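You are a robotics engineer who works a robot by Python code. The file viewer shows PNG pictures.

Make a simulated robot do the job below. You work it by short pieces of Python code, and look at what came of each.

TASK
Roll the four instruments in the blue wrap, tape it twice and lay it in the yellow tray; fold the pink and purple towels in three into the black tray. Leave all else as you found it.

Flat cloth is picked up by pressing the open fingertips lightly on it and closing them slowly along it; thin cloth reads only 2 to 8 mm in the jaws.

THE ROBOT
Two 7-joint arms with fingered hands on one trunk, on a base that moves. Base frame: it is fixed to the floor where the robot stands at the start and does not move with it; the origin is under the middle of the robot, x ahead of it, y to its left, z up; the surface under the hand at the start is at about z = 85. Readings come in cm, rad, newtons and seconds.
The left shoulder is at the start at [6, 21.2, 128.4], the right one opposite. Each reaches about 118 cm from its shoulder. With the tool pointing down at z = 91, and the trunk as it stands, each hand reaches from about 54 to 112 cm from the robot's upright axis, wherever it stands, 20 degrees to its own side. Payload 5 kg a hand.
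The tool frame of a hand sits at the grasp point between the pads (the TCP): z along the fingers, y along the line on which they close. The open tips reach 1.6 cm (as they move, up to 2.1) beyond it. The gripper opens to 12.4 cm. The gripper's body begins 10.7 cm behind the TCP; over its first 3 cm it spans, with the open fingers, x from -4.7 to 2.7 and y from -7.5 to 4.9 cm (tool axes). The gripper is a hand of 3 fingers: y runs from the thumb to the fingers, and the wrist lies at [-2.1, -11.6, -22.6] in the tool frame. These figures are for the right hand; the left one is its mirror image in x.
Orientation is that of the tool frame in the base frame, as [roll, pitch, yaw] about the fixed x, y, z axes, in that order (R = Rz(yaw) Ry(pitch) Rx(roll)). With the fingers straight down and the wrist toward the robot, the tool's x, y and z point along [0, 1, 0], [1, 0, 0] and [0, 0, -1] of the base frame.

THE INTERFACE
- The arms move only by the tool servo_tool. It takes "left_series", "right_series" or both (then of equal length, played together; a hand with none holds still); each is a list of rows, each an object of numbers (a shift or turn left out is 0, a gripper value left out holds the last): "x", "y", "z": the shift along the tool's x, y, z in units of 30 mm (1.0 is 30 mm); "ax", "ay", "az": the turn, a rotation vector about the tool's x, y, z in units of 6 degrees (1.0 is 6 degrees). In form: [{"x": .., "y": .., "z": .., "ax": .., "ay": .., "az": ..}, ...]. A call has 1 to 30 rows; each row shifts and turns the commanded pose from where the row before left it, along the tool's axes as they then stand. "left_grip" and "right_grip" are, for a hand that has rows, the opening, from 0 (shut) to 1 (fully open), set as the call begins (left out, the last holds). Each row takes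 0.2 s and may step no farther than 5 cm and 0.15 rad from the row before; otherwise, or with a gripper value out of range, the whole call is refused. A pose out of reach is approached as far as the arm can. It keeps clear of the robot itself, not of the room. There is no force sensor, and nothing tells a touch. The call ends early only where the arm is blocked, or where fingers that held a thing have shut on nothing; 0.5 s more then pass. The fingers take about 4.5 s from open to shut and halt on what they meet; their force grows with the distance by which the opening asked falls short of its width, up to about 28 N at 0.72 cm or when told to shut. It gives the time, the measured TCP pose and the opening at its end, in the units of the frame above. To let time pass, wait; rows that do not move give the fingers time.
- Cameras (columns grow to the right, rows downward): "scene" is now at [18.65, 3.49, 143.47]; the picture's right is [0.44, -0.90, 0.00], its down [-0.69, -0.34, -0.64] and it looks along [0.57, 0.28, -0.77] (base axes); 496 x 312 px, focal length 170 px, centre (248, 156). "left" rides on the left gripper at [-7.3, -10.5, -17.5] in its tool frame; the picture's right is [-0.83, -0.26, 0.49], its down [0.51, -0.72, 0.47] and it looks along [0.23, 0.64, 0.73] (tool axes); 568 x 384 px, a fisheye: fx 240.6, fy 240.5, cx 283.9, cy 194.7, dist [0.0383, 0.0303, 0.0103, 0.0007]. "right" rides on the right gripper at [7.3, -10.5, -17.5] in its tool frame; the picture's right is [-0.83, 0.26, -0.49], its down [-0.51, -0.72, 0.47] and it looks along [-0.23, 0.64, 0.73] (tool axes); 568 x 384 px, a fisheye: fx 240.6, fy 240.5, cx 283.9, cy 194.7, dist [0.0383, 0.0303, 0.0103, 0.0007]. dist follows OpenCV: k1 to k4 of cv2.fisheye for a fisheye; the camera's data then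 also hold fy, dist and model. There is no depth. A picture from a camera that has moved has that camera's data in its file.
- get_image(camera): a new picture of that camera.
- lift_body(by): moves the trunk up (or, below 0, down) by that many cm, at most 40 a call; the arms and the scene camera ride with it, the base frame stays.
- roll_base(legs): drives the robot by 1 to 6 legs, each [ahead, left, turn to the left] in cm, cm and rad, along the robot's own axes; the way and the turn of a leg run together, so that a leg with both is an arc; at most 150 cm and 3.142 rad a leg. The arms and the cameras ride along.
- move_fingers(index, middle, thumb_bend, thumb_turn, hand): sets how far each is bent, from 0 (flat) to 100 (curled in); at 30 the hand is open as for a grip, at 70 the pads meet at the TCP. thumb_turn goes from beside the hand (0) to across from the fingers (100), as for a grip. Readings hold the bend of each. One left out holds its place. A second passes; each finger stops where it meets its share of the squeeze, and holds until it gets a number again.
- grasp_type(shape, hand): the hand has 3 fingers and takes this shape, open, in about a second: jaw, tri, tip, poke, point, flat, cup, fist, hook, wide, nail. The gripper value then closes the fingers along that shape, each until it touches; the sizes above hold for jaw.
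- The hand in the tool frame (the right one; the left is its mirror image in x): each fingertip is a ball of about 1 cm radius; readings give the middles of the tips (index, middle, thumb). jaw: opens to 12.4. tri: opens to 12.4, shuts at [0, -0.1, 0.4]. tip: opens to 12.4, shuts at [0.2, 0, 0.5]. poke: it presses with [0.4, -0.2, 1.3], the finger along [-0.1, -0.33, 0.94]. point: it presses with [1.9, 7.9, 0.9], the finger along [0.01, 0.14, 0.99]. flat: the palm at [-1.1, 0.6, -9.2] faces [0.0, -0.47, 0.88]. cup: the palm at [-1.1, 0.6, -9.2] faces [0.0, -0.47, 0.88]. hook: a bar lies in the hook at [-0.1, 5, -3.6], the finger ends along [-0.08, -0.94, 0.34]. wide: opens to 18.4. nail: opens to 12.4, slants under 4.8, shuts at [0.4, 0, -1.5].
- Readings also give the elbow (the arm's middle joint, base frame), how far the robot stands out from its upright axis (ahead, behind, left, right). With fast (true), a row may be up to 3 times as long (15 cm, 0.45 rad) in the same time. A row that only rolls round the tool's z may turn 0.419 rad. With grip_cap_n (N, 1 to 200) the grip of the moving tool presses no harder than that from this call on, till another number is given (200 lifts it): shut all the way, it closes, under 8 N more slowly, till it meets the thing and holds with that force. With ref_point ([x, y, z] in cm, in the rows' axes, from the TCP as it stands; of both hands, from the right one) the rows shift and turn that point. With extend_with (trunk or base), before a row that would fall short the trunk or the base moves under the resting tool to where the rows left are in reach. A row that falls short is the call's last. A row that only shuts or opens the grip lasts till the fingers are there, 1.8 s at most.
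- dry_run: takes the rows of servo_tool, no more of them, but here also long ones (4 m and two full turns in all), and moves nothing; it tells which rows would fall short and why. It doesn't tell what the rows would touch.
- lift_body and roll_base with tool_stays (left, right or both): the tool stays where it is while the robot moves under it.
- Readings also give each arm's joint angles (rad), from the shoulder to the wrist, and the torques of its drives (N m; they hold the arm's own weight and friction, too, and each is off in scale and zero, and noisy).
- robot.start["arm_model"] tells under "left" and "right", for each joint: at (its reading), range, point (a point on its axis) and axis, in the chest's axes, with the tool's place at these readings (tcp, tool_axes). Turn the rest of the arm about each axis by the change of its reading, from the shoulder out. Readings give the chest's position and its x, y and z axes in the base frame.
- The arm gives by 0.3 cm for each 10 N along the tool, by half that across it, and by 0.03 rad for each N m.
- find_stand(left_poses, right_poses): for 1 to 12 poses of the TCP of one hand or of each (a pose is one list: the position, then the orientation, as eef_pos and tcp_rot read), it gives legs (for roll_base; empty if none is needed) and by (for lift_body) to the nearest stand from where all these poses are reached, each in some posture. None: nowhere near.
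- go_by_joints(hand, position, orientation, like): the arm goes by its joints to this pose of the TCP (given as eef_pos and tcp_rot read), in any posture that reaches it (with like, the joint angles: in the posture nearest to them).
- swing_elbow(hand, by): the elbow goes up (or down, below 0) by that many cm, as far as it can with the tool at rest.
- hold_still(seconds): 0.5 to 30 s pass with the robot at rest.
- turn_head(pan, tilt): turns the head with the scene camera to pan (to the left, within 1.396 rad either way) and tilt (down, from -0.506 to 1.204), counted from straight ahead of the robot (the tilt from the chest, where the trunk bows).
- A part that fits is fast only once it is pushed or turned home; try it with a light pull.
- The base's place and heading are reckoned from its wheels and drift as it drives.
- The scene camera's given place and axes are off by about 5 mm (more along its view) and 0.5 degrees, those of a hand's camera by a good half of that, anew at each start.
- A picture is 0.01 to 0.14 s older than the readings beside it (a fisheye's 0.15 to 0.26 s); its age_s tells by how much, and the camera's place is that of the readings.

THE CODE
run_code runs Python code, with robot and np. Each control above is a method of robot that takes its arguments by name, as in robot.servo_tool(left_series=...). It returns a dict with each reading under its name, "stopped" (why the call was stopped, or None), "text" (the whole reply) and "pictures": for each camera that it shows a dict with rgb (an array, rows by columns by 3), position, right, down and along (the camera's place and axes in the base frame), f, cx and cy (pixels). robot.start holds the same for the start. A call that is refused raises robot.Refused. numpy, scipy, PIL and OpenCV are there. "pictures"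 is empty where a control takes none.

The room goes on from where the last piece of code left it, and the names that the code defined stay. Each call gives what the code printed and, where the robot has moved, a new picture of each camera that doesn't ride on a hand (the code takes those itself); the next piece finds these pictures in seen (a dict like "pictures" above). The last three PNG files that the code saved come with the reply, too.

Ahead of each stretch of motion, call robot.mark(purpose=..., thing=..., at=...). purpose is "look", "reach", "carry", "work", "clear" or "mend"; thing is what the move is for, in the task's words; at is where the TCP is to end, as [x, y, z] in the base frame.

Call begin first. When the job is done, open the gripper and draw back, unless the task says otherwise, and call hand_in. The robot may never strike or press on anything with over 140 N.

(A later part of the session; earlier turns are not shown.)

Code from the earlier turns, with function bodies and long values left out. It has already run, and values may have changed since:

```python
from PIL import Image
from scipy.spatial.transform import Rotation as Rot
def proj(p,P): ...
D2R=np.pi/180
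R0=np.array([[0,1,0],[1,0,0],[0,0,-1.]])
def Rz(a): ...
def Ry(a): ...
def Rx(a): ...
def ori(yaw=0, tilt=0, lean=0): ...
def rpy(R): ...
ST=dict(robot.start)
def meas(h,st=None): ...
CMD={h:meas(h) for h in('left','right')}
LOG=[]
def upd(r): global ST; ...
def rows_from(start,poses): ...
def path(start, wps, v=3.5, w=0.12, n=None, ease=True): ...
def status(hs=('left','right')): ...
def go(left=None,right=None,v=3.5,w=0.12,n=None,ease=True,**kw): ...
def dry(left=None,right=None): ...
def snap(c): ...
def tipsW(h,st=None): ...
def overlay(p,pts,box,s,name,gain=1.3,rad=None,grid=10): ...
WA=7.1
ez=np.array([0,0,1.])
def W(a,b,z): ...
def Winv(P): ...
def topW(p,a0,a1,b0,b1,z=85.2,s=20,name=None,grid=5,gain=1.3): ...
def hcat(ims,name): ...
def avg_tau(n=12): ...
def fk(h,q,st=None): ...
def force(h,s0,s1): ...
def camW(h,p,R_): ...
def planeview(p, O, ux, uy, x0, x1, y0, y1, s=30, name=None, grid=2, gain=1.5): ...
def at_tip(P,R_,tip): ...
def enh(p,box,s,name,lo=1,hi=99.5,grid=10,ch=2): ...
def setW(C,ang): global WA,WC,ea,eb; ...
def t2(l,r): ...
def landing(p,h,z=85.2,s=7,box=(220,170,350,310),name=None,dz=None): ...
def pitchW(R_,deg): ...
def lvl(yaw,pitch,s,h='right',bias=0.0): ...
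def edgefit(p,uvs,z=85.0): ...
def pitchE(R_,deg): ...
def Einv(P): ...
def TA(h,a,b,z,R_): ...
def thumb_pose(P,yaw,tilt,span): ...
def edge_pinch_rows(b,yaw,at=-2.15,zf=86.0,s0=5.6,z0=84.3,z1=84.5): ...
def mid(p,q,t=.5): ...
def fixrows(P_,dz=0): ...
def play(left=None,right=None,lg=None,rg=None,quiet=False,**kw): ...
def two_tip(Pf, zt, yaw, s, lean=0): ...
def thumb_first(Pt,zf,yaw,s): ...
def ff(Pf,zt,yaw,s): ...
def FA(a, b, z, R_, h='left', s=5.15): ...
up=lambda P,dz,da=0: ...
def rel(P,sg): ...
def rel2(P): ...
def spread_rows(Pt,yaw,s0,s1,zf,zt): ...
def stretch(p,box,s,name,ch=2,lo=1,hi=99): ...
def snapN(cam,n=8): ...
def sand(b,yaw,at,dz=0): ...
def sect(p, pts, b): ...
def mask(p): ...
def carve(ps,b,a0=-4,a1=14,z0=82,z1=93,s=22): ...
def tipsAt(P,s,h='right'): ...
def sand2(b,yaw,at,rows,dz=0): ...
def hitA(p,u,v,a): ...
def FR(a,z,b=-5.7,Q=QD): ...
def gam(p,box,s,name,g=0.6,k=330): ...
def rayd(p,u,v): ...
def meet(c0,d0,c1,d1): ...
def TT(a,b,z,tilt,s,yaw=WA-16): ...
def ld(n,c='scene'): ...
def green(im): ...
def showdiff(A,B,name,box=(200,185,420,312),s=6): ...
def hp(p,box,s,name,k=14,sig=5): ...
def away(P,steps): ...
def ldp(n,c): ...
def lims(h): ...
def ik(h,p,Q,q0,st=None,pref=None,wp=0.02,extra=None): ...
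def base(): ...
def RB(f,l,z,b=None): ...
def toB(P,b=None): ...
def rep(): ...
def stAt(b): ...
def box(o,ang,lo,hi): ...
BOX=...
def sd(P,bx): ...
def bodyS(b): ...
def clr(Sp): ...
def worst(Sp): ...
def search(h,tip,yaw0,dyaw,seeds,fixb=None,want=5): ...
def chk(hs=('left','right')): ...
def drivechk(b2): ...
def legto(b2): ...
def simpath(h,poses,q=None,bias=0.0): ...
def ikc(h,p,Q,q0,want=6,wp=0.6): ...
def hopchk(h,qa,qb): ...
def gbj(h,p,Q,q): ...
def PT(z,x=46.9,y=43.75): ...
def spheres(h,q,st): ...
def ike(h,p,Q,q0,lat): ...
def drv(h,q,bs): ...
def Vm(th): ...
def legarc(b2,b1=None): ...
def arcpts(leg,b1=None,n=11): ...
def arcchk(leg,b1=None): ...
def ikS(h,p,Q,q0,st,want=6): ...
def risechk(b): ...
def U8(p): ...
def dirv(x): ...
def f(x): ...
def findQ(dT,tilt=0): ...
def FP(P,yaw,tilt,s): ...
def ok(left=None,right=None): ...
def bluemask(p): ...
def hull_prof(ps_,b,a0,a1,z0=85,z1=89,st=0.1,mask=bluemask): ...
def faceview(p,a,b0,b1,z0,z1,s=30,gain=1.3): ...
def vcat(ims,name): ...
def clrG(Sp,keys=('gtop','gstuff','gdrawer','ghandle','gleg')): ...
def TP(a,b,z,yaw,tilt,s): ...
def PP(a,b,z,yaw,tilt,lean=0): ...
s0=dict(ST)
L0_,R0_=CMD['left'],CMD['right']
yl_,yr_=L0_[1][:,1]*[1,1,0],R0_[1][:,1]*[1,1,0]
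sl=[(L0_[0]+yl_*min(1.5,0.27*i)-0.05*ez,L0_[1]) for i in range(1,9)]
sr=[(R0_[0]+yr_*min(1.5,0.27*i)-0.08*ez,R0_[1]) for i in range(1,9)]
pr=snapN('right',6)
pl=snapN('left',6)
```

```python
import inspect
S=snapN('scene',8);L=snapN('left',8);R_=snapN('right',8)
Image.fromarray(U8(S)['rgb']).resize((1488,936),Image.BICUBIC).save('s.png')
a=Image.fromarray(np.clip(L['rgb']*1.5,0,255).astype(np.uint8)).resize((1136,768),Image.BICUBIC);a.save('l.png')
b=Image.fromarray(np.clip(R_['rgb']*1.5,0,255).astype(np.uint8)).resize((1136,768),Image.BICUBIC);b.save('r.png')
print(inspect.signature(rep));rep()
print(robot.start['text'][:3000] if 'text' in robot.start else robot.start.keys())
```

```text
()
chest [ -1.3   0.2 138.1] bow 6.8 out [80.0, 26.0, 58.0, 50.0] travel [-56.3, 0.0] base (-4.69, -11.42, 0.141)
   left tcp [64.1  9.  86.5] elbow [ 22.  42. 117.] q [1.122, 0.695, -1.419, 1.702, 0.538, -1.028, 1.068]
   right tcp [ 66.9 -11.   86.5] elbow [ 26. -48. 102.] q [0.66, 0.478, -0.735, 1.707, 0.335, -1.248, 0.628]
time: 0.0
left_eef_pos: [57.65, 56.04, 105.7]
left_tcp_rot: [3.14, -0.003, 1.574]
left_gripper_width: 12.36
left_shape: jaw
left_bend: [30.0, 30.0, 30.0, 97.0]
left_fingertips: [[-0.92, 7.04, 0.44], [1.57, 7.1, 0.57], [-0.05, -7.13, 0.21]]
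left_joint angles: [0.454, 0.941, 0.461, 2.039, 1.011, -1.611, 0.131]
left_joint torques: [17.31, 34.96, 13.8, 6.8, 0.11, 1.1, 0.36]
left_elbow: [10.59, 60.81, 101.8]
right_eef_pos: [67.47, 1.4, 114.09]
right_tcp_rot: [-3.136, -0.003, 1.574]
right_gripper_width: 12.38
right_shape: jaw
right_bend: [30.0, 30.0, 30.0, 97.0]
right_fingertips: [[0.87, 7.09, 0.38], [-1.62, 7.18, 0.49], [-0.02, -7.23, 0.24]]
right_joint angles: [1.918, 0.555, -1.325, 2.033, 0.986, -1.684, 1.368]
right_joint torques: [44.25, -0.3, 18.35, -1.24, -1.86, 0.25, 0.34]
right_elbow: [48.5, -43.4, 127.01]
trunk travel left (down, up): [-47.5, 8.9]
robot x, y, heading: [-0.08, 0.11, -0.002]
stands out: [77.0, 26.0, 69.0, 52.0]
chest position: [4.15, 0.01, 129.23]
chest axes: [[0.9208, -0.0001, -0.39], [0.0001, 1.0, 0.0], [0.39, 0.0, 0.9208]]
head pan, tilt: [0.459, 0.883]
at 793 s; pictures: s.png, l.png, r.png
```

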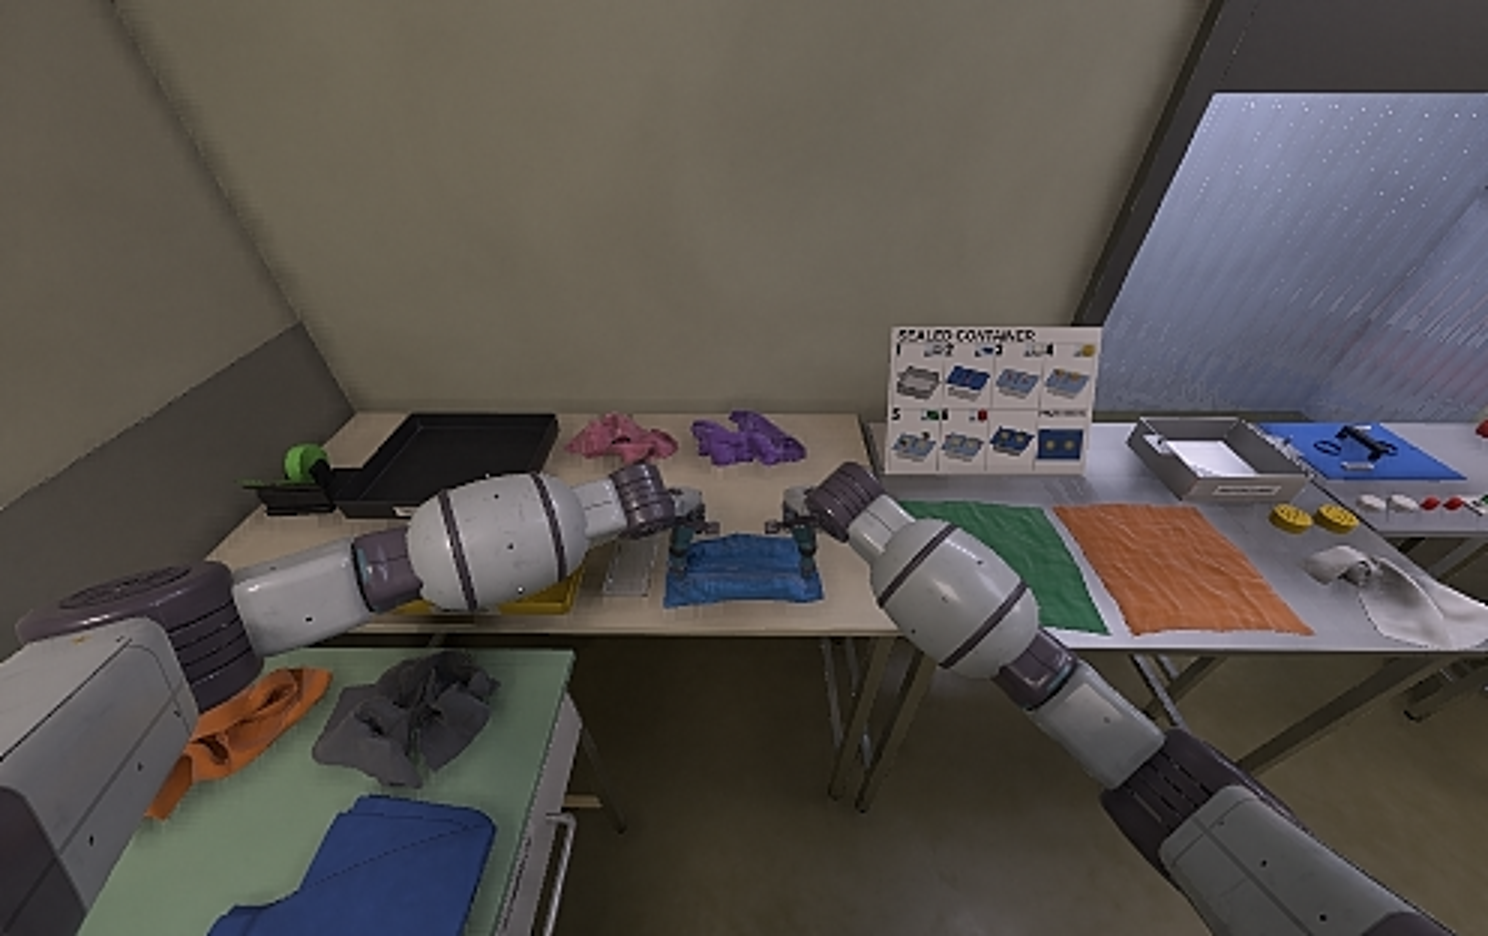

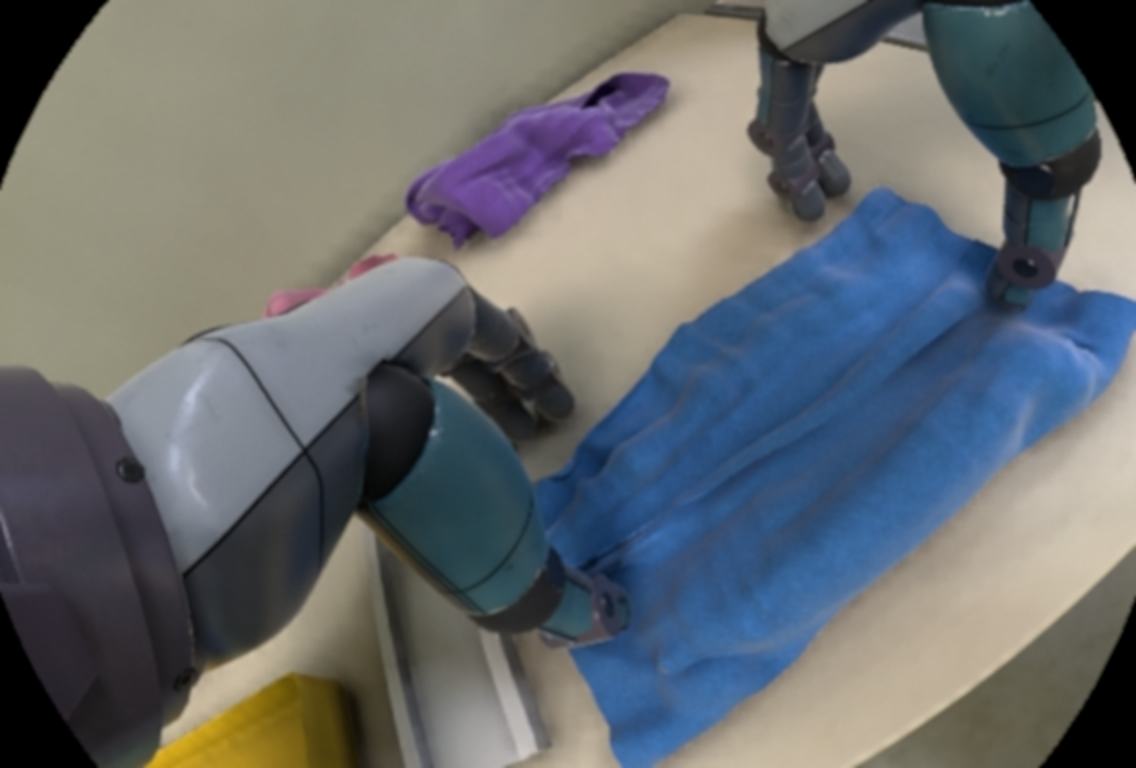

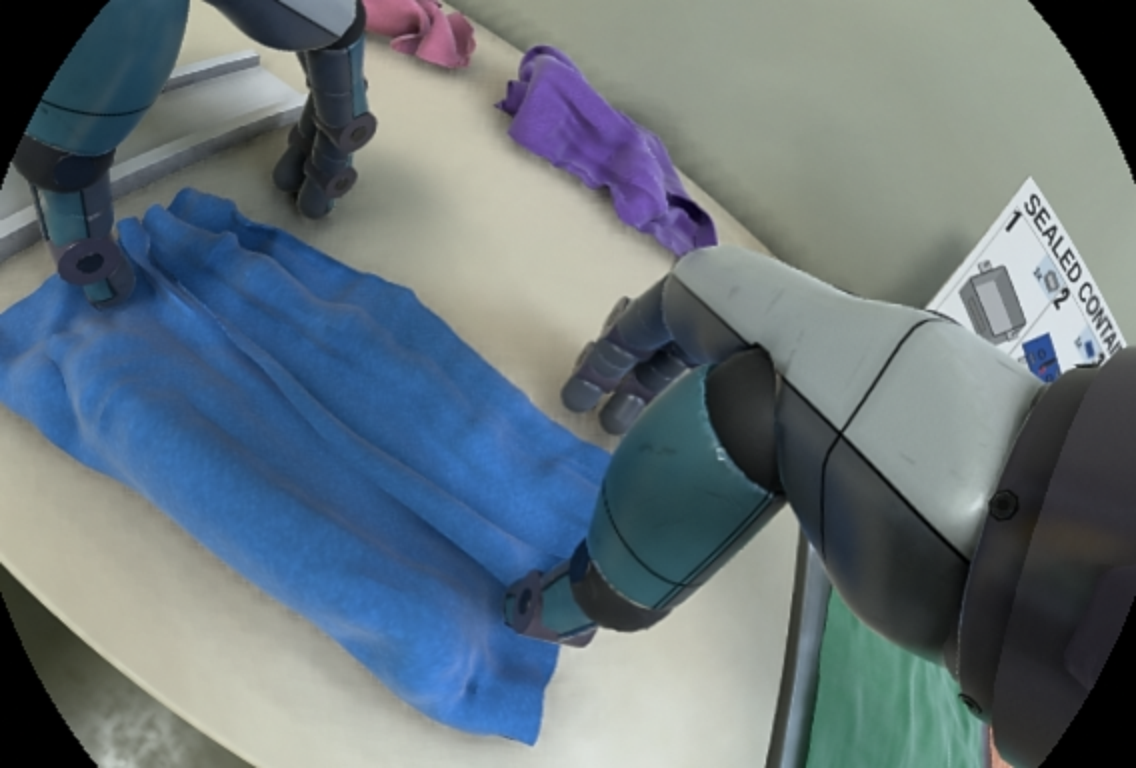

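```python
import os,glob
print(robot.start['pictures'].keys())
fs=sorted(glob.glob('*.png'),key=os.path.getmtime);print(len(fs),fs[:80])
names=[k for k,v in globals().items() if isinstance(v,dict) and 'rgb' in v and 'position' in v]
T=np.array([62,85,95.])
out=[]
for k in names:
    p=globals()[k]
    d=T-np.array(p['position']);c=d@np.array(p['along'])/np.linalg.norm(d)
    out.append((round(float(np.linalg.norm(d)),1),round(float(c),2),k,p['rgb'].shape[:2]))
for o in sorted(out)[:25]:print(o)
```

```text
dict_keys(['scene', 'right', 'left'])
43 ['scene0.png', 'left0.png', 'right0.png', 't_scene.png', 't_left.png', 't_right.png', 'l2.png', 'r2.png', 't.png', 'L.png', 'R.png', 'S.png', 'lR.png', 'sR.png', 'pv.png', 'cR.png', 'cL.png', 'sL.png', 'tL.png', 'tS.png', 'd1.png', 'd2.png', 'hS.png', 'g0.png', 'gR0.png', 'tR.png', 'h1.png', 'h2.png', 'sRt.png', 'sLt.png', 'gS.png', 'tF.png', 'gR.png', 'gR2.png', 'h.png', 'gL.png', 'b.png', 'g.png', 'tmp.png', 'a.png', 's.png', 'l.png', 'r.png']
(60.1, 0.08, 'P1R', (384, 568))
(84.2, -0.36, 'Rn', (384, 568))
(84.2, 0.37, 'L', (384, 568))
(84.2, 0.37, 'pl', (384, 568))
(85.9, 0.33, 'La', (384, 568))
(86.9, -0.07, 'P2R', (384, 568))
(87.9, -0.02, 'A1', (384, 568))
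(91.1, -0.32, 'R', (384, 568))
(92.5, 0.08, 'R_', (384, 568))
(92.5, 0.08, 'pr', (384, 568))
(96.3, 0.05, 'R0__', (384, 568))
(101.3, 0.2, 'Ra', (384, 568))
(104.2, 0.81, 'Sold', (312, 496))
(104.3, 0.82, 'P0s', (312, 496))
(108.9, 0.75, 'p_a', (384, 568))
(112.0, 0.9, 'SLt', (312, 496))
(123.4, -0.08, 'SRt', (312, 496))
(125.0, 0.73, 'S', (312, 496))
(125.0, 0.73, 'ps', (312, 496))
at 793 s; pictures: none, as the robot has not moved
```

```python
ps_=robot.start['pictures']
for k,p in ps_.items():
    uv=proj(p,T);print(k,uv,np.linalg.norm(T-np.array(p['position'])))
p=ps_['left'];Image.fromarray(np.clip(p['rgb']*1.4,0,255).astype(np.uint8)).resize((1136,768),Image.BICUBIC).save('a.png')
p=ps_['scene'];Image.fromarray(np.clip(p['rgb']*1.4,0,255).astype(np.uint8)).resize((1488,936),Image.BICUBIC).save('b.png')
u,v=proj(S,T).astype(int);gam(S,(u-35,v-25,u+35,v+25),14,'g.png')
```

```text
scene [140.3636617  101.78748667] 104.27100987331042
right [-137.5939814    62.25459111] 84.84622384054578
left [174.60057293 308.54345204] 48.34057612399753
at 793 s; pictures: a.png, b.png, g.png
```

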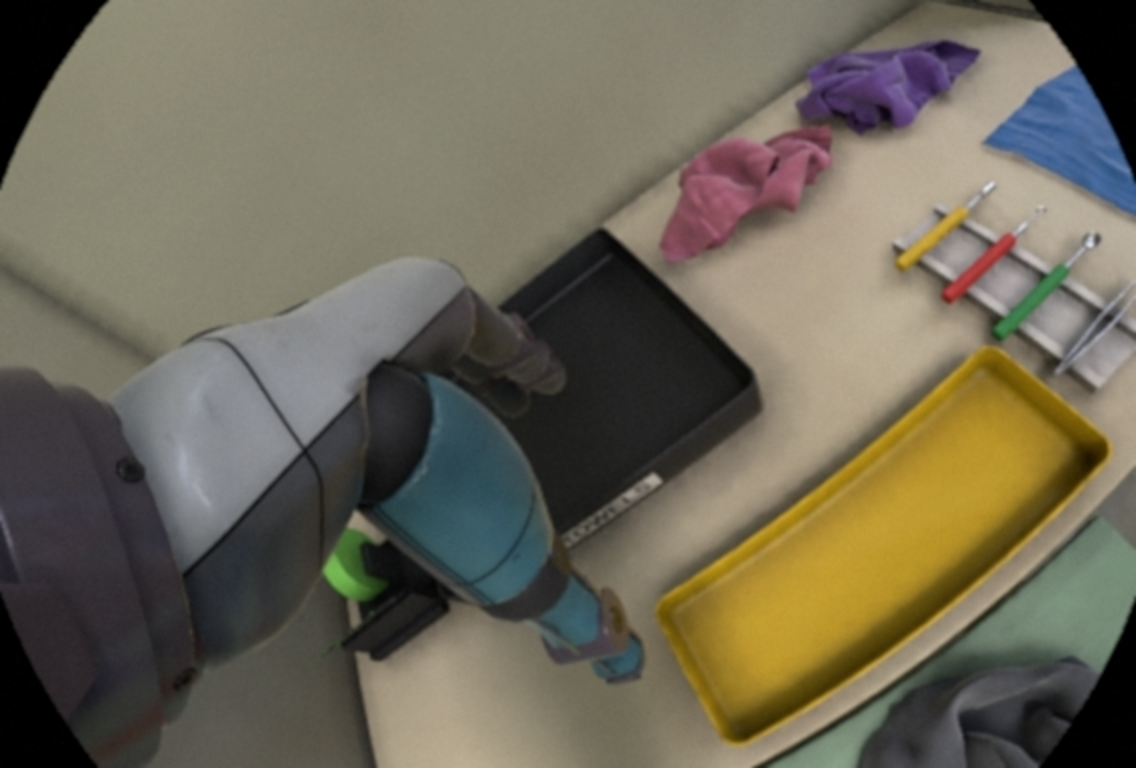

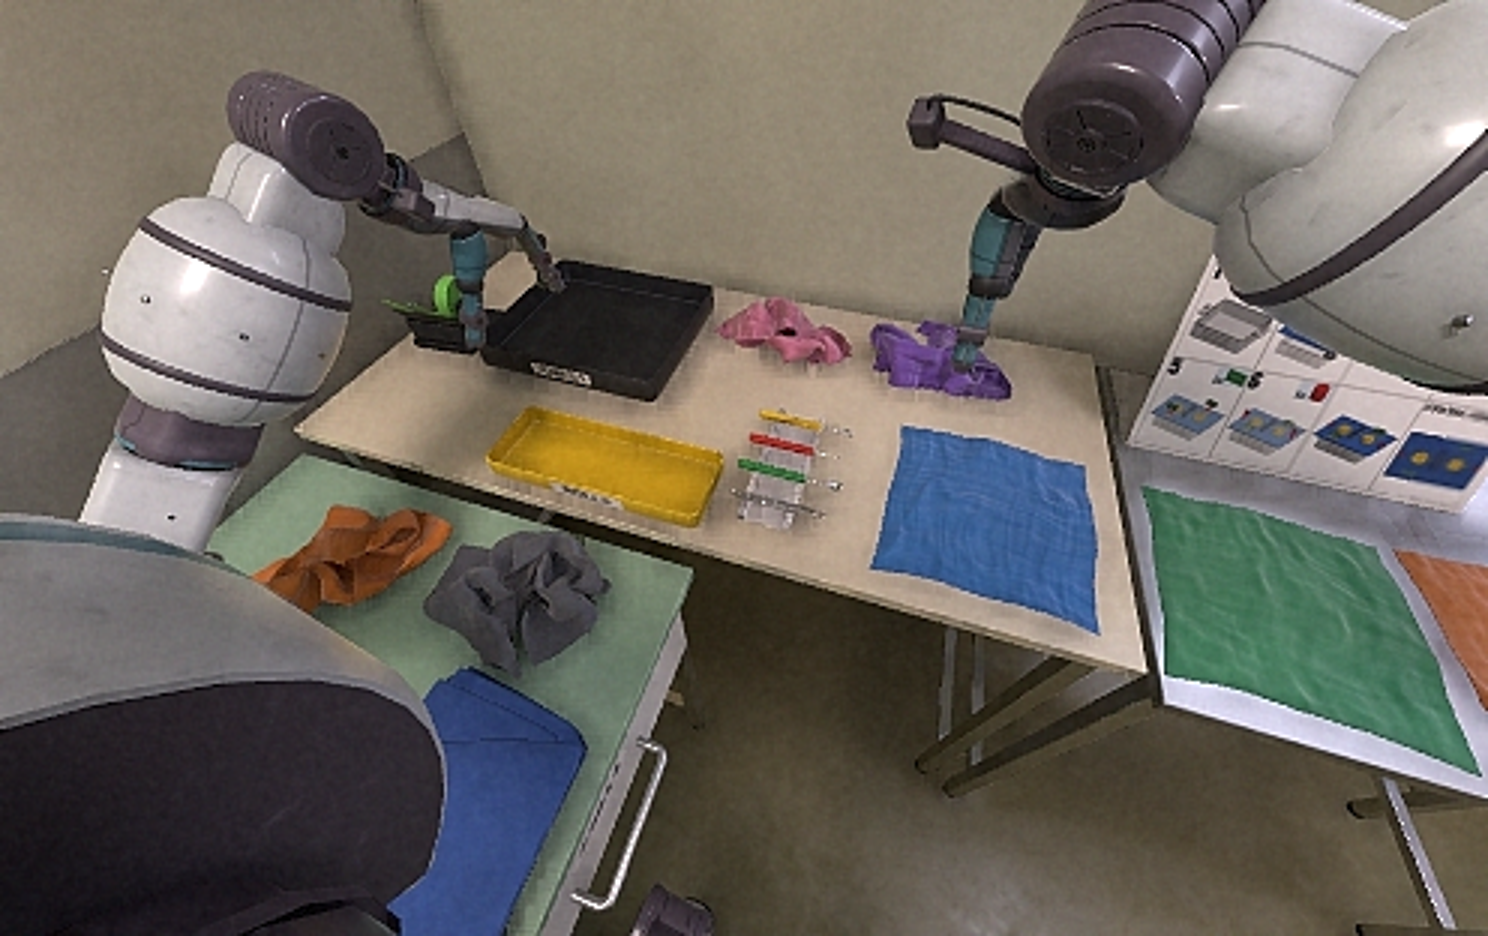

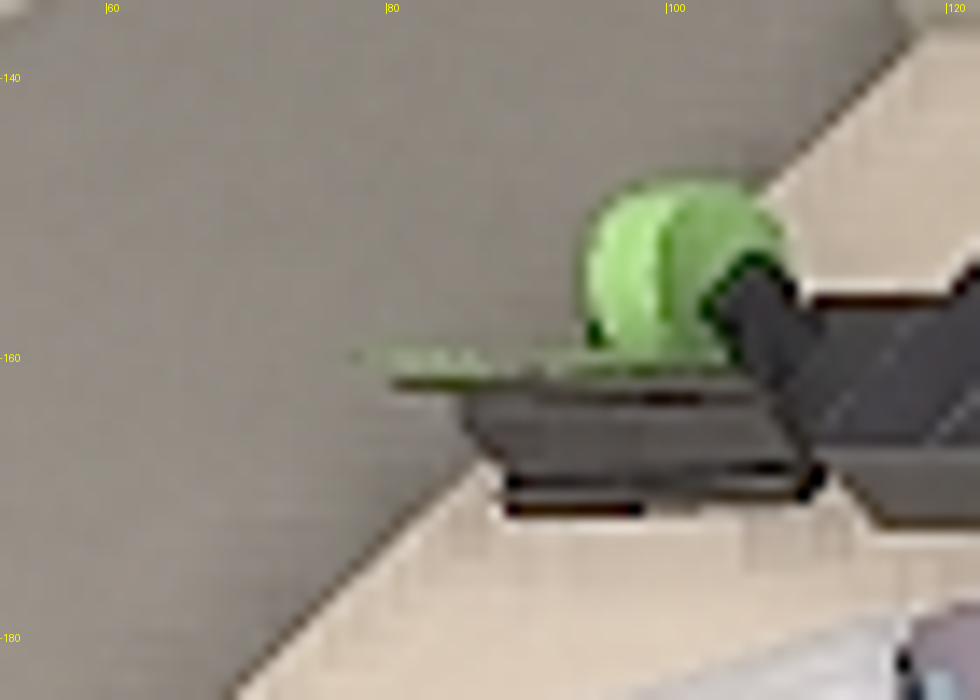

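```python
A=topW(U8(L),-2,24,-13,21,85.4,26,None,2,1.6);B=topW(U8(R_),-2,24,-13,21,85.4,26,None,2,1.6);C=topW(U8(S),-2,24,-13,21,85.4,26,None,2,1.6)
A.save('a.png');B.save('b.png');C.save('g.png')
for h in('left','right'):print(h,[np.round(Winv(t),2) for t in tipsW(h)])
```

```text
left [array([19.76, 11.56, 86.04]), array([20.06, 13.99, 86.09]), array([ 9.63, 13.83, 85.95])]
right [array([19.99, -5.5 , 85.98]), array([20.27, -7.85, 86.04]), array([ 9.53, -7.76, 86.05])]
at 793 s; pictures: a.png, b.png, g.png
```

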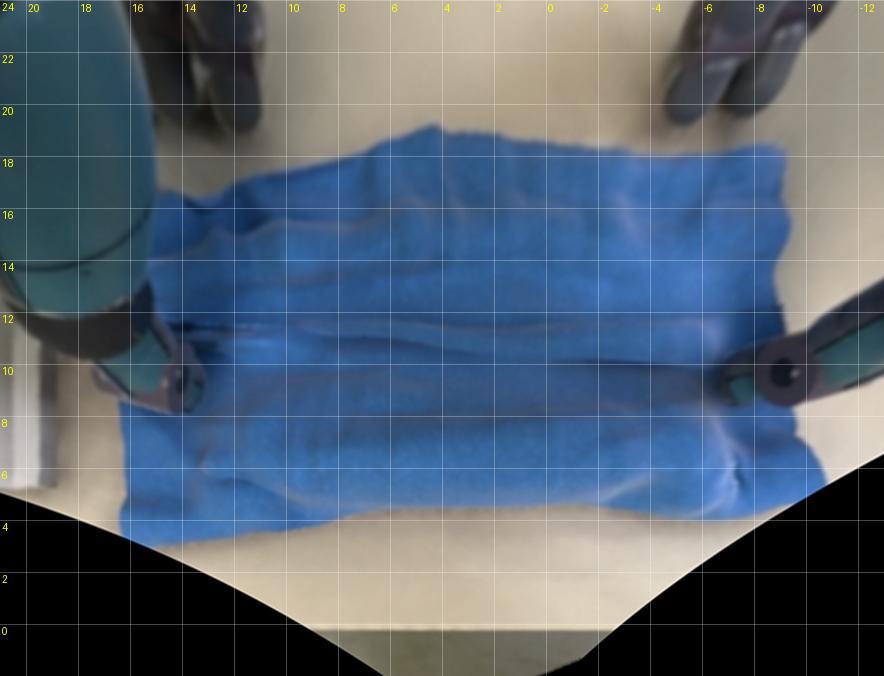

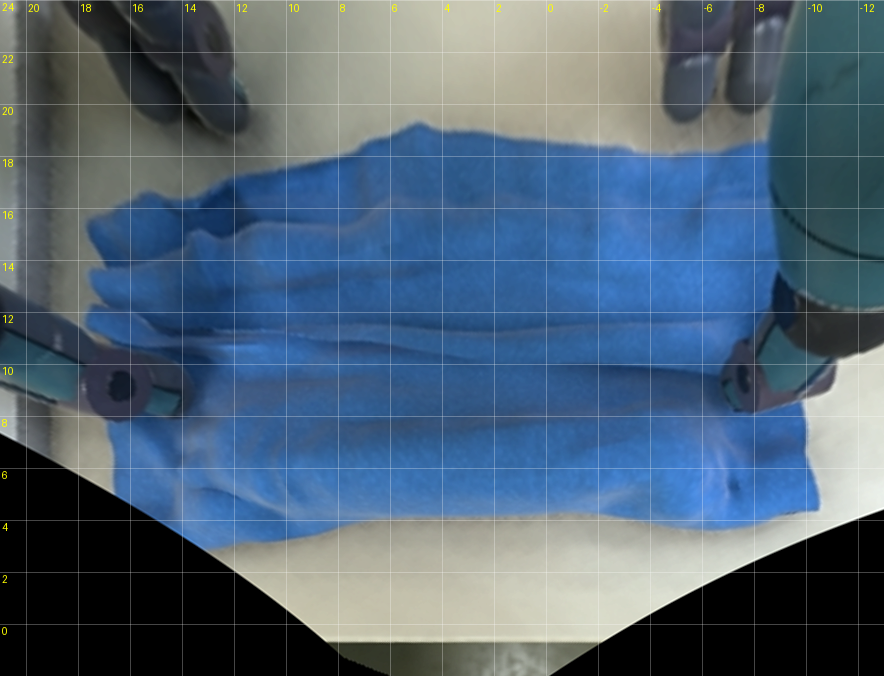

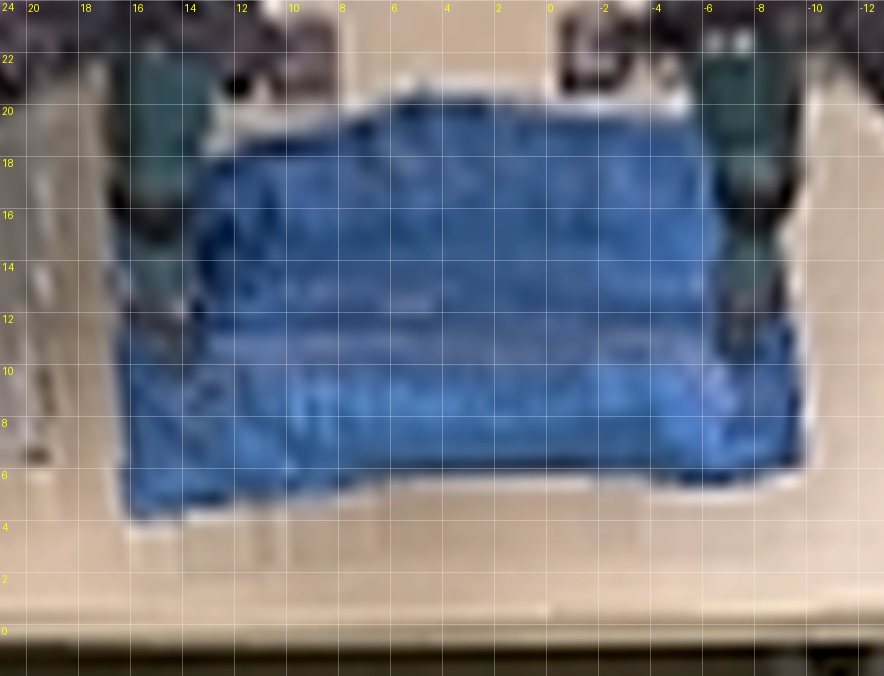

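```python
def ytl(Q):
    # yaw (rel W), tilt, lean of a tool frame
    M=Q@R0.T
    e=Rot.from_matrix(M).as_euler('ZXY',degrees=True)
    return round(e[0]-WA,1),round(-e[2],1),round(e[1],1)
for h in('left','right'):
    print(h,np.round(Winv(CMD[h][0]),2),ytl(CMD[h][1]),np.round(Winv(meas(h)[0]),2),ytl(meas(h)[1]),ST[h+'_fingertips'],ST[h+'_bend'],ST[h+'_gripper_width'])
print(BOX.keys())
print(robot.start['arm_model']['right'])
```

```text
left [14.71 13.17 86.46] (np.float64(-7.8), np.float64(0.7), np.float64(0.1)) [14.71 13.17 86.46] (np.float64(-7.8), np.float64(0.7), np.float64(0.1)) [[-0.91, 5.21, 0.48], [1.53, 5.18, 0.44], [-0.03, -5.13, 0.45]] [42.0, 42.0, 43.0, 99.0] 8.42
right [14.8  -7.03 86.47] (np.float64(7.8), np.float64(0.8), np.float64(-0.1)) [14.8  -7.03 86.47] (np.float64(7.8), np.float64(0.8), np.float64(-0.1)) [[0.81, 5.34, 0.56], [-1.56, 5.3, 0.51], [-0.01, -5.33, 0.35]] [42.0, 42.0, 43.0, 99.0] 8.42
dict_keys(['gtop', 'gdrawer', 'ghandle', 'gleg', 'grail', 'top', 'tleg', 'trail', 'ntop', 'nleg', 'cab', 'gstuff'])
{'at': [1.91742, 0.55484, -1.32453, 2.03313, 0.98559, -1.68442, 1.36799], 'range': [[-1.15192, 2.96706], [-0.40143, 2.56563], [-2.56563, 2.56563], [0.03491, 2.51327], [-2.86234, 2.86234], [-2.00713, 2.00713], [-3.00197, 3.00197]], 'point': [[2.0, -12.8, 0.0], [2.0, -21.17, 0.0], [13.47, -28.73, 4.14], [41.67, -43.41, 15.26], [44.87, -30.04, 20.11], [44.85, -0.83, 27.07], [49.6, -0.81, 24.29]], 'axis': [[0.0, -1.0, 0.0], [0.3397, 0.0, -0.9405], [0.7994, -0.5268, 0.2888], [-0.4503, -0.2073, 0.8685], [-0.0007, 0.9728, 0.2318], [0.4956, -0.201, 0.845], [0.863, 0.0045, -0.5052]], 'slides': [False, False, False, False, False, False, False], 'tcp': [64.21, 1.41, 10.72], 'tool_axes': [[-0.0041, 1.0, 0.0019], [0.9228, 0.0031, 0.3852], [0.3852, 0.0033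, -0.9228]]}
at 793 s; pictures: none, as the robot has not moved
```

```python
def TT(th,fi,lean=0):
    # pose from thumb tip and finger line (W coords)
    a=W(*th);b=W(*fi);d=b-a;s=np.sqrt(d@d-0.01)
    yaw=np.degrees(np.arctan2(d[1],d[0]));tilt=np.degrees(np.arcsin(d[2]/np.linalg.norm(d))+0.1/s)
    Q=Rz(yaw)@Ry(-tilt)@Rx(lean)@R0
    return (a-Q@np.array([0,-s/2,0.4]),Q)
G=lambda s:(s-2.1)/12.3
def fin(th,yaw,s,z): return (th[0]+s*np.cos(yaw*D2R),th[1]+s*np.sin(yaw*D2R),z)
thL=(9.7,13.8,86.1);thR=(9.6,-7.8,86.12)
def seq(th,yaw,s0,s1,zs):
    return [TT(th,fin(th,yaw,max(s1,s0-0.55*max(0,i)),z)) for i,z in enumerate(zs,1)]
zs=[86.7,87.1,87.3,87.4,87.4,87.4,87.3,87.1,86.8,86.4,86.05,85.82]
sl=seq(thL,-7.8,10.35,5.6,zs);sr=seq(thR,7.8,10.65,6.6,zs)
s0=dict(ST)
if ok(sl,sr):
    robot.mark(purpose='work',thing='blue wrap',at=[float(x) for x in sr[-1][0]])
    play(sl,sr,G(5.6),G(6.6),quiet=True)
for h in('left','right'):print(h,[np.round(Winv(t),2) for t in tipsW(h)],force(h,s0,ST),ST[h+'_bend'])
L=snapN('left',5);R_=snapN('right',5)
A=topW(U8(L),-2,24,-13,21,85.4,26,'a.png',2,1.6);B=topW(U8(R_),-2,24,-13,21,85.4,26,'b.png',2,1.6)
```

```text
left [array([15.22, 12.16, 86.  ]), array([15.32, 14.52, 85.98]), array([ 9.33, 13.81, 86.23])] [2.2 2.  4.6] [58.0, 59.0, 58.0, 100.0]
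right [array([15.89, -6.06, 85.95]), array([16.14, -8.35, 85.87]), array([ 9.32, -7.79, 86.22])] [-0.  -2.3  8.6] [55.0, 56.0, 56.0, 100.0]
at 796 s; pictures: scene, a.png, b.png
```

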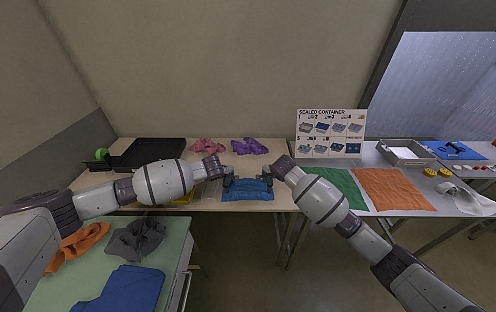

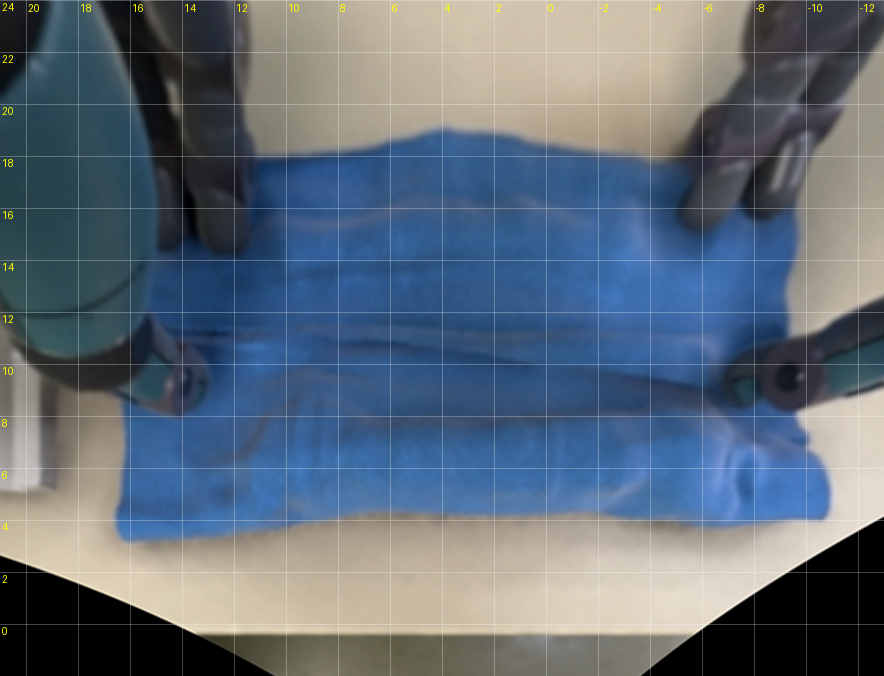

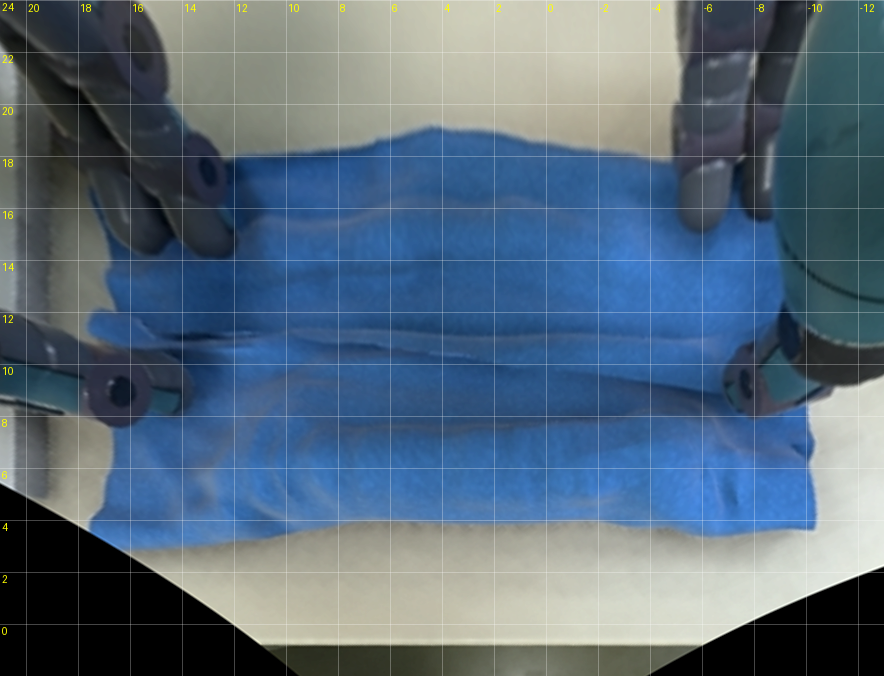

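```python
fL=fin(thL,-7.8,5.6,85.82);fR=fin(thR,7.8,6.6,85.84)
def seq2(f,yaw,s0,s1,z,db=0):
    out=[]
    for i in range(0,7):
        s=min(s1,s0+0.55*max(0,i-0.3))
        t=(f[0]-s*np.cos(yaw*D2R),f[1]-s*np.sin(yaw*D2R),z)
        out.append(TT(t,f))
    return out
sl=seq2(fL,-7.8,5.9,8.3,85.98);sr=seq2(fR,7.8,6.8,9.1,86.0)
s1=dict(ST)
if ok(sl,sr):
    play(sl,sr,G(8.3),G(9.1),quiet=True)
for h in('left','right'):print(h,[np.round(Winv(t),2) for t in tipsW(h)],force(h,s0,ST),ST[h+'_bend'])
L=snapN('left',5);R_=snapN('right',5)
A=topW(U8(L),-2,24,-13,21,85.4,26,'a.png',2,1.6);B=topW(U8(R_),-2,24,-13,21,85.4,26,'b.png',2,1.6)
```

```text
left [array([13.67, 12.37, 85.95]), array([14.46, 14.57, 86.  ]), array([ 9.3 , 13.83, 86.28])] [1.7 0.4 2.1] [60.0, 57.0, 62.0, 100.0]
right [array([14.89, -6.3 , 85.99]), array([15.27, -8.55, 86.09]), array([ 9.21, -7.81, 86.21])] [ 0.3 -0.6  4.2] [54.0, 54.0, 59.0, 100.0]
at 798 s; pictures: scene, a.png, b.png
```

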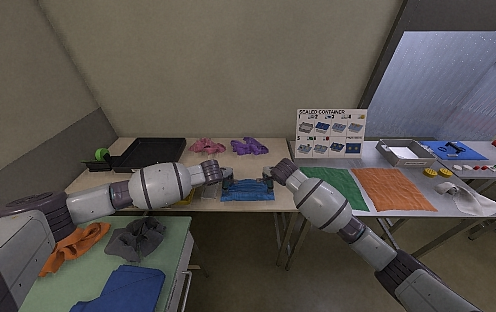

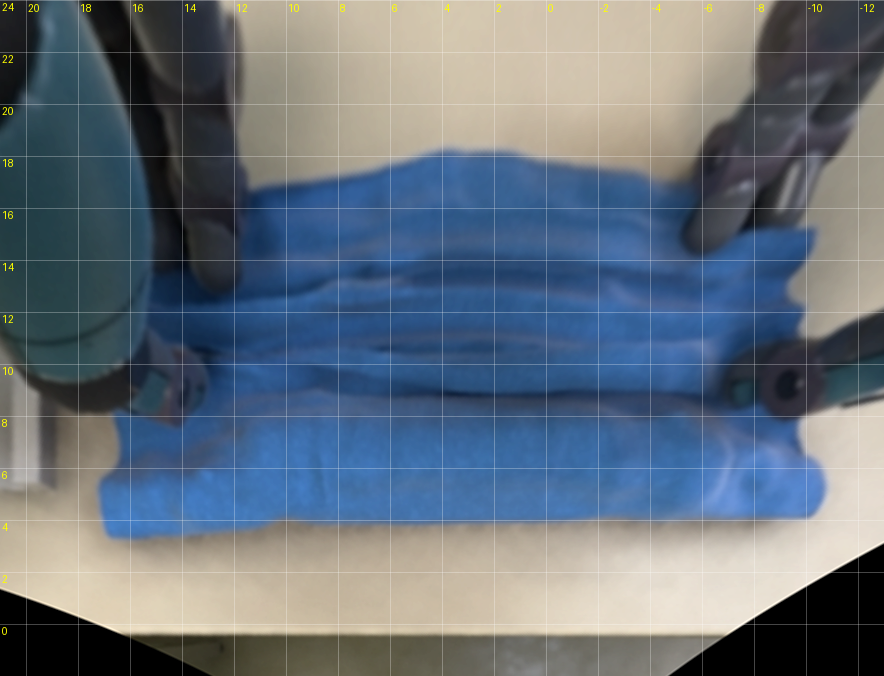

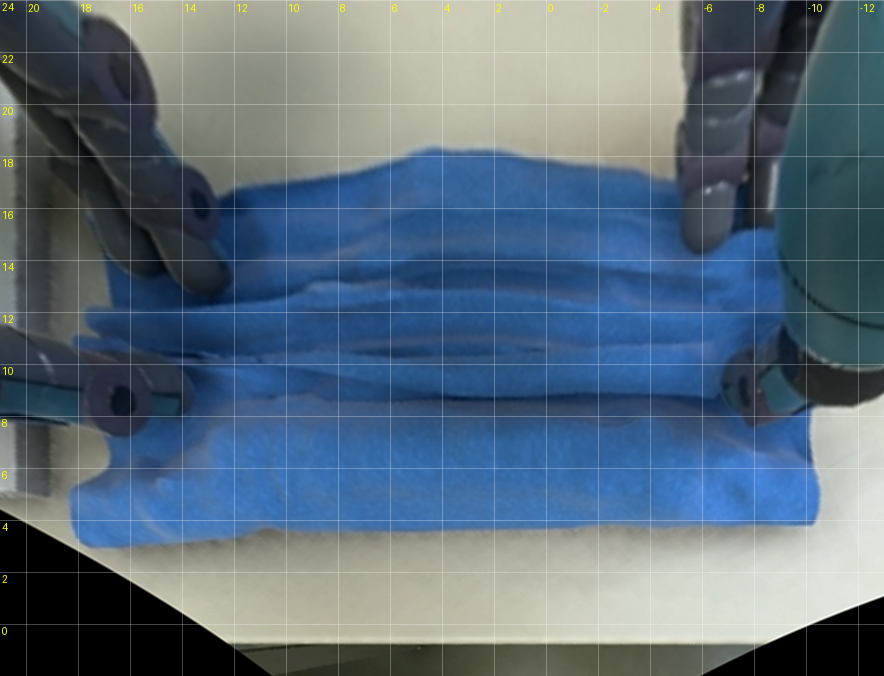

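```python
def pz(f,yaw,s,z): return TT((f[0]-s*np.cos(yaw*D2R),f[1]-s*np.sin(yaw*D2R),z),f)
fL=(fL[0],fL[1],85.9);fR=(fR[0],fR[1],85.92)
sl=[pz(fL,-7.8,8.3,z) for z in(86.08,86.16,86.22,86.24,86.24,86.24,86.24)]
sr=[pz(fR,7.8,9.1,z) for z in(86.08,86.14,86.18,86.2,86.2,86.2,86.2)]
if ok(sl,sr): play(sl,sr,G(8.3),G(9.1),quiet=True)
for h in('left','right'):print(h,[np.round(Winv(t),2) for t in tipsW(h)],force(h,s0,ST),ST[h+'_bend'],ST[h+'_fingertips'])
L=snapN('left',5);R_=snapN('right',5)
A=topW(U8(L),-2,24,-13,21,85.4,26,'a.png',2,1.6);B=topW(U8(R_),-2,24,-13,21,85.4,26,'b.png',2,1.6)
```

```text
left [array([13.78, 12.37, 86.06]), array([14.34, 14.61, 86.02]), array([ 8.85, 13.91, 86.2 ])] [ 1.7 -0.7 -0.6] [58.0, 57.0, 62.0, 100.0] [[-0.82, 2.79, 0.36], [1.47, 3.03, 0.41], [0.03, -2.31, 0.34]]
right [array([14.87, -6.27, 85.99]), array([15.25, -8.54, 86.05]), array([ 8.81, -7.84, 86.24])] [-1.4 -0.   1.8] [55.0, 54.0, 58.0, 100.0] [[0.75, 3.36, 0.48], [-1.55, 3.43, 0.41], [0.01, -2.86, 0.31]]
at 799 s; pictures: scene, a.png, b.png
```

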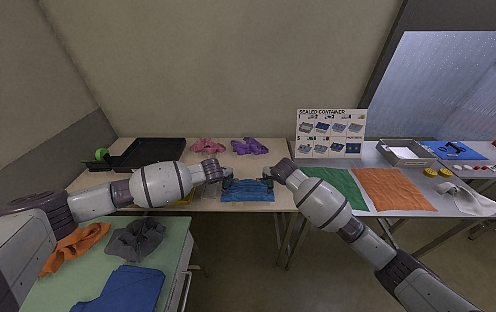

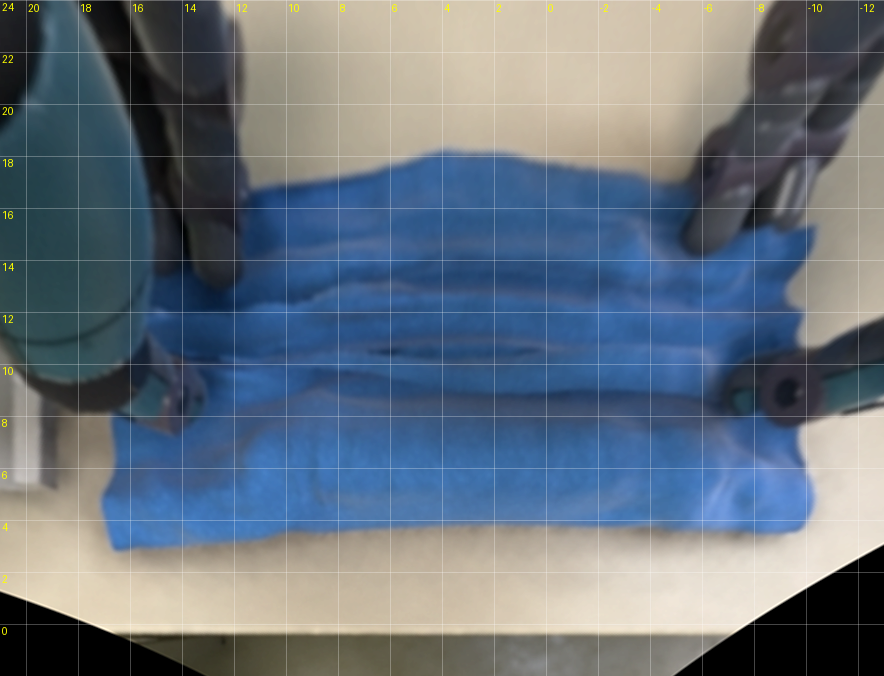

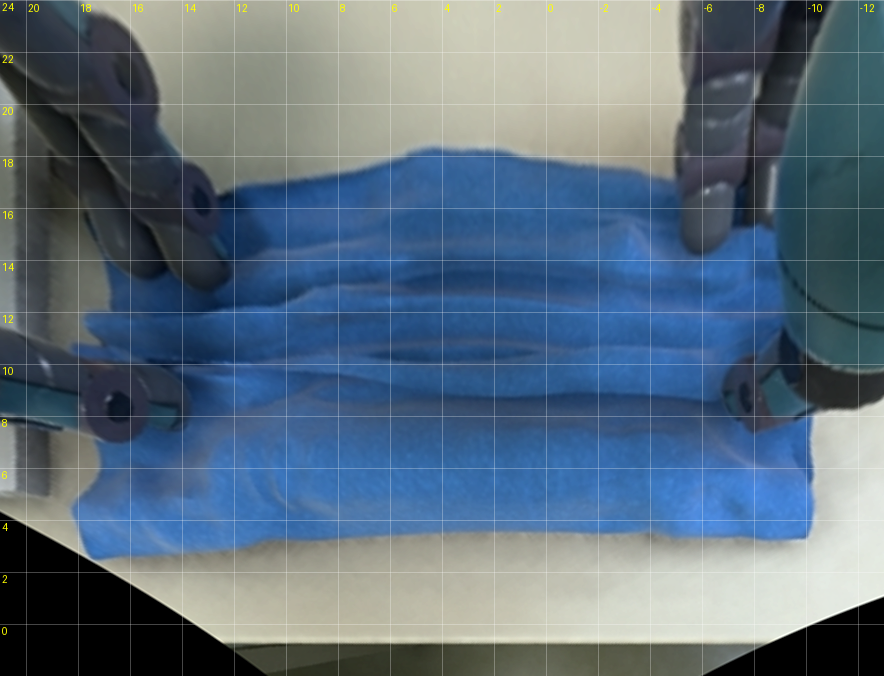

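```python
print(ST['text']);print(G(8.3),G(9.1))
for l in LOG[-14:]:print(l['time'],l['left_gripper_width'],l['left_bend'],l['right_gripper_width'],l['right_bend'],np.round(Winv(l['right_eef_pos']),2))
```

```text
time: 799.4
left_eef_pos: [60.55, 8.92, 86.49]
left_tcp_rot: [-3.119, -0.004, 1.566]
left_gripper_width: 3.45
left_shape: jaw
left_bend: [58.0, 57.0, 62.0, 100.0]
left_fingertips: [[-0.82, 2.79, 0.36], [1.47, 3.03, 0.41], [0.03, -2.31, 0.34]]
left_joint angles: [1.117, 0.733, -1.436, 1.782, 0.55, -1.072, 1.093]
left_joint torques: [34.13, 6.64, 16.75, 5.57, -0.66, 0.16, 0.12]
left_elbow: [20.5, 43.4, 117.7]
right_eef_pos: [63.83, -11.86, 86.51]
right_tcp_rot: [-3.129, -0.005, 1.838]
right_gripper_width: 4.52
right_shape: jaw
right_bend: [55.0, 54.0, 58.0, 100.0]
right_fingertips: [[0.75, 3.36, 0.48], [-1.55, 3.43, 0.41], [0.01, -2.86, 0.31]]
right_joint angles: [0.621, 0.51, -0.731, 1.782, 0.347, -1.29, 0.651]
right_joint torques: [34.47, 5.51, 12.99, 15.47, -0.98, 0.73, 0.17]
right_elbow: [24.79, -49.88, 101.58]
left joints allow a turn about the tool's z of: [3.665, -2.094]
right joints allow a turn about the tool's z of: [1.396, -3.665]
trunk travel left (down, up): [-56.3, 0.0]
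robot x, y, heading: [-4.69, -11.42, 0.141]
stands out: [76.0, 26.0, 59.0, 52.0]
chest position: [-6.07, -11.49, 138.11]
chest axes: [[0.9828, 0.1426, -0.1176], [-0.1436, 0.9896, 0.0], [0.1164, 0.0169, 0.9931]]
head pan, tilt: [0.0, 0.7]
0.5040650406504066 0.5691056910569106
776.6 0.0 [67.0, 71.0, 70.0, 100.0] 0.0 [68.0, 71.0, 70.0, 100.0] [13.26 -7.3  89.17]
777.8 0.0 [67.0, 71.0, 70.0, 100.0] 0.0 [68.0, 71.0, 70.0, 100.0] [13.41 -7.38 87.06]
779.4 2.47 [62.0, 62.0, 62.0, 100.0] 2.61 [62.0, 62.0, 61.0, 100.0] [15.14 -7.45 87.73]
782.2 2.47 [62.0, 62.0, 62.0, 100.0] 2.61 [62.0, 62.0, 61.0, 100.0] [12.02 -3.95 94.45]
784.1 2.68 [61.0, 61.0, 61.0, 100.0] 2.76 [62.0, 61.0, 61.0, 100.0] [14.67 -7.09 88.35]
785.2 2.72 [61.0, 61.0, 61.0, 100.0] 2.78 [62.0, 61.0, 61.0, 100.0] [14.59 -7.14 86.51]
787.3 4.07 [60.0, 59.0, 56.0, 100.0] 4.19 [58.0, 58.0, 55.0, 100.0] [12.99 -7.23 86.48]
788.8 3.58 [61.0, 60.0, 56.0, 100.0] 3.9 [59.0, 59.0, 56.0, 100.0] [12.96 -7.22 86.51]
789.9 5.53 [52.0, 52.0, 52.0, 100.0] 5.66 [52.0, 52.0, 51.0, 100.0] [13.29 -7.21 86.56]
790.9 5.63 [52.0, 52.0, 52.0, 100.0] 5.67 [52.0, 52.0, 52.0, 100.0] [13.25 -7.21 86.55]
792.6 8.42 [42.0, 42.0, 43.0, 99.0] 8.42 [42.0, 42.0, 43.0, 99.0] [14.8  -7.03 86.47]
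795.6 3.65 [58.0, 59.0, 58.0, 100.0] 4.58 [55.0, 56.0, 56.0, 100.0] [12.81 -7.32 86.53]
797.6 3.51 [60.0, 57.0, 62.0, 100.0] 4.43 [54.0, 54.0, 59.0, 100.0] [11.66 -7.5  86.48]
799.4 3.45 [58.0, 57.0, 62.0, 100.0] 4.52 [55.0, 54.0, 58.0, 100.0] [11.64 -7.47 86.51]
at 799 s; pictures: none, as the robot has not moved
```

```python
upd(robot.move_fingers(thumb_bend=43,hand='right'))
upd(robot.move_fingers(thumb_bend=46,hand='left'))
for h in('left','right'):print(h,[np.round(Winv(t),2) for t in tipsW(h)],force(h,s0,ST),ST[h+'_bend'],ST[h+'_fingertips'])
L=snapN('left',5);R_=snapN('right',5)
A=topW(U8(L),-2,24,-13,21,85.4,26,'a.png',2,1.6);B=topW(U8(R_),-2,24,-13,21,85.4,26,'b.png',2,1.6)
gam(R_,(0,60,330,384),3,'g.png')
```

```text
left [array([13.78, 12.37, 86.06]), array([14.34, 14.61, 86.02]), array([ 6.51, 14.48, 86.18])] [ 1.2 -0.1  0.4] [58.0, 57.0, 47.0, 100.0] [[-0.82, 2.79, 0.36], [1.47, 3.03, 0.41], [0.27, -4.71, 0.42]]
right [array([14.83, -6.29, 85.99]), array([15.21, -8.56, 86.06]), array([ 6.49, -8.57, 86.28])] [-0.  -0.   2.5] [54.0, 54.0, 46.0, 100.0] [[0.75, 3.36, 0.48], [-1.55, 3.43, 0.41], [-0.39, -5.22, 0.34]]
at 801 s; pictures: scene, a.png, b.png, g.png
```

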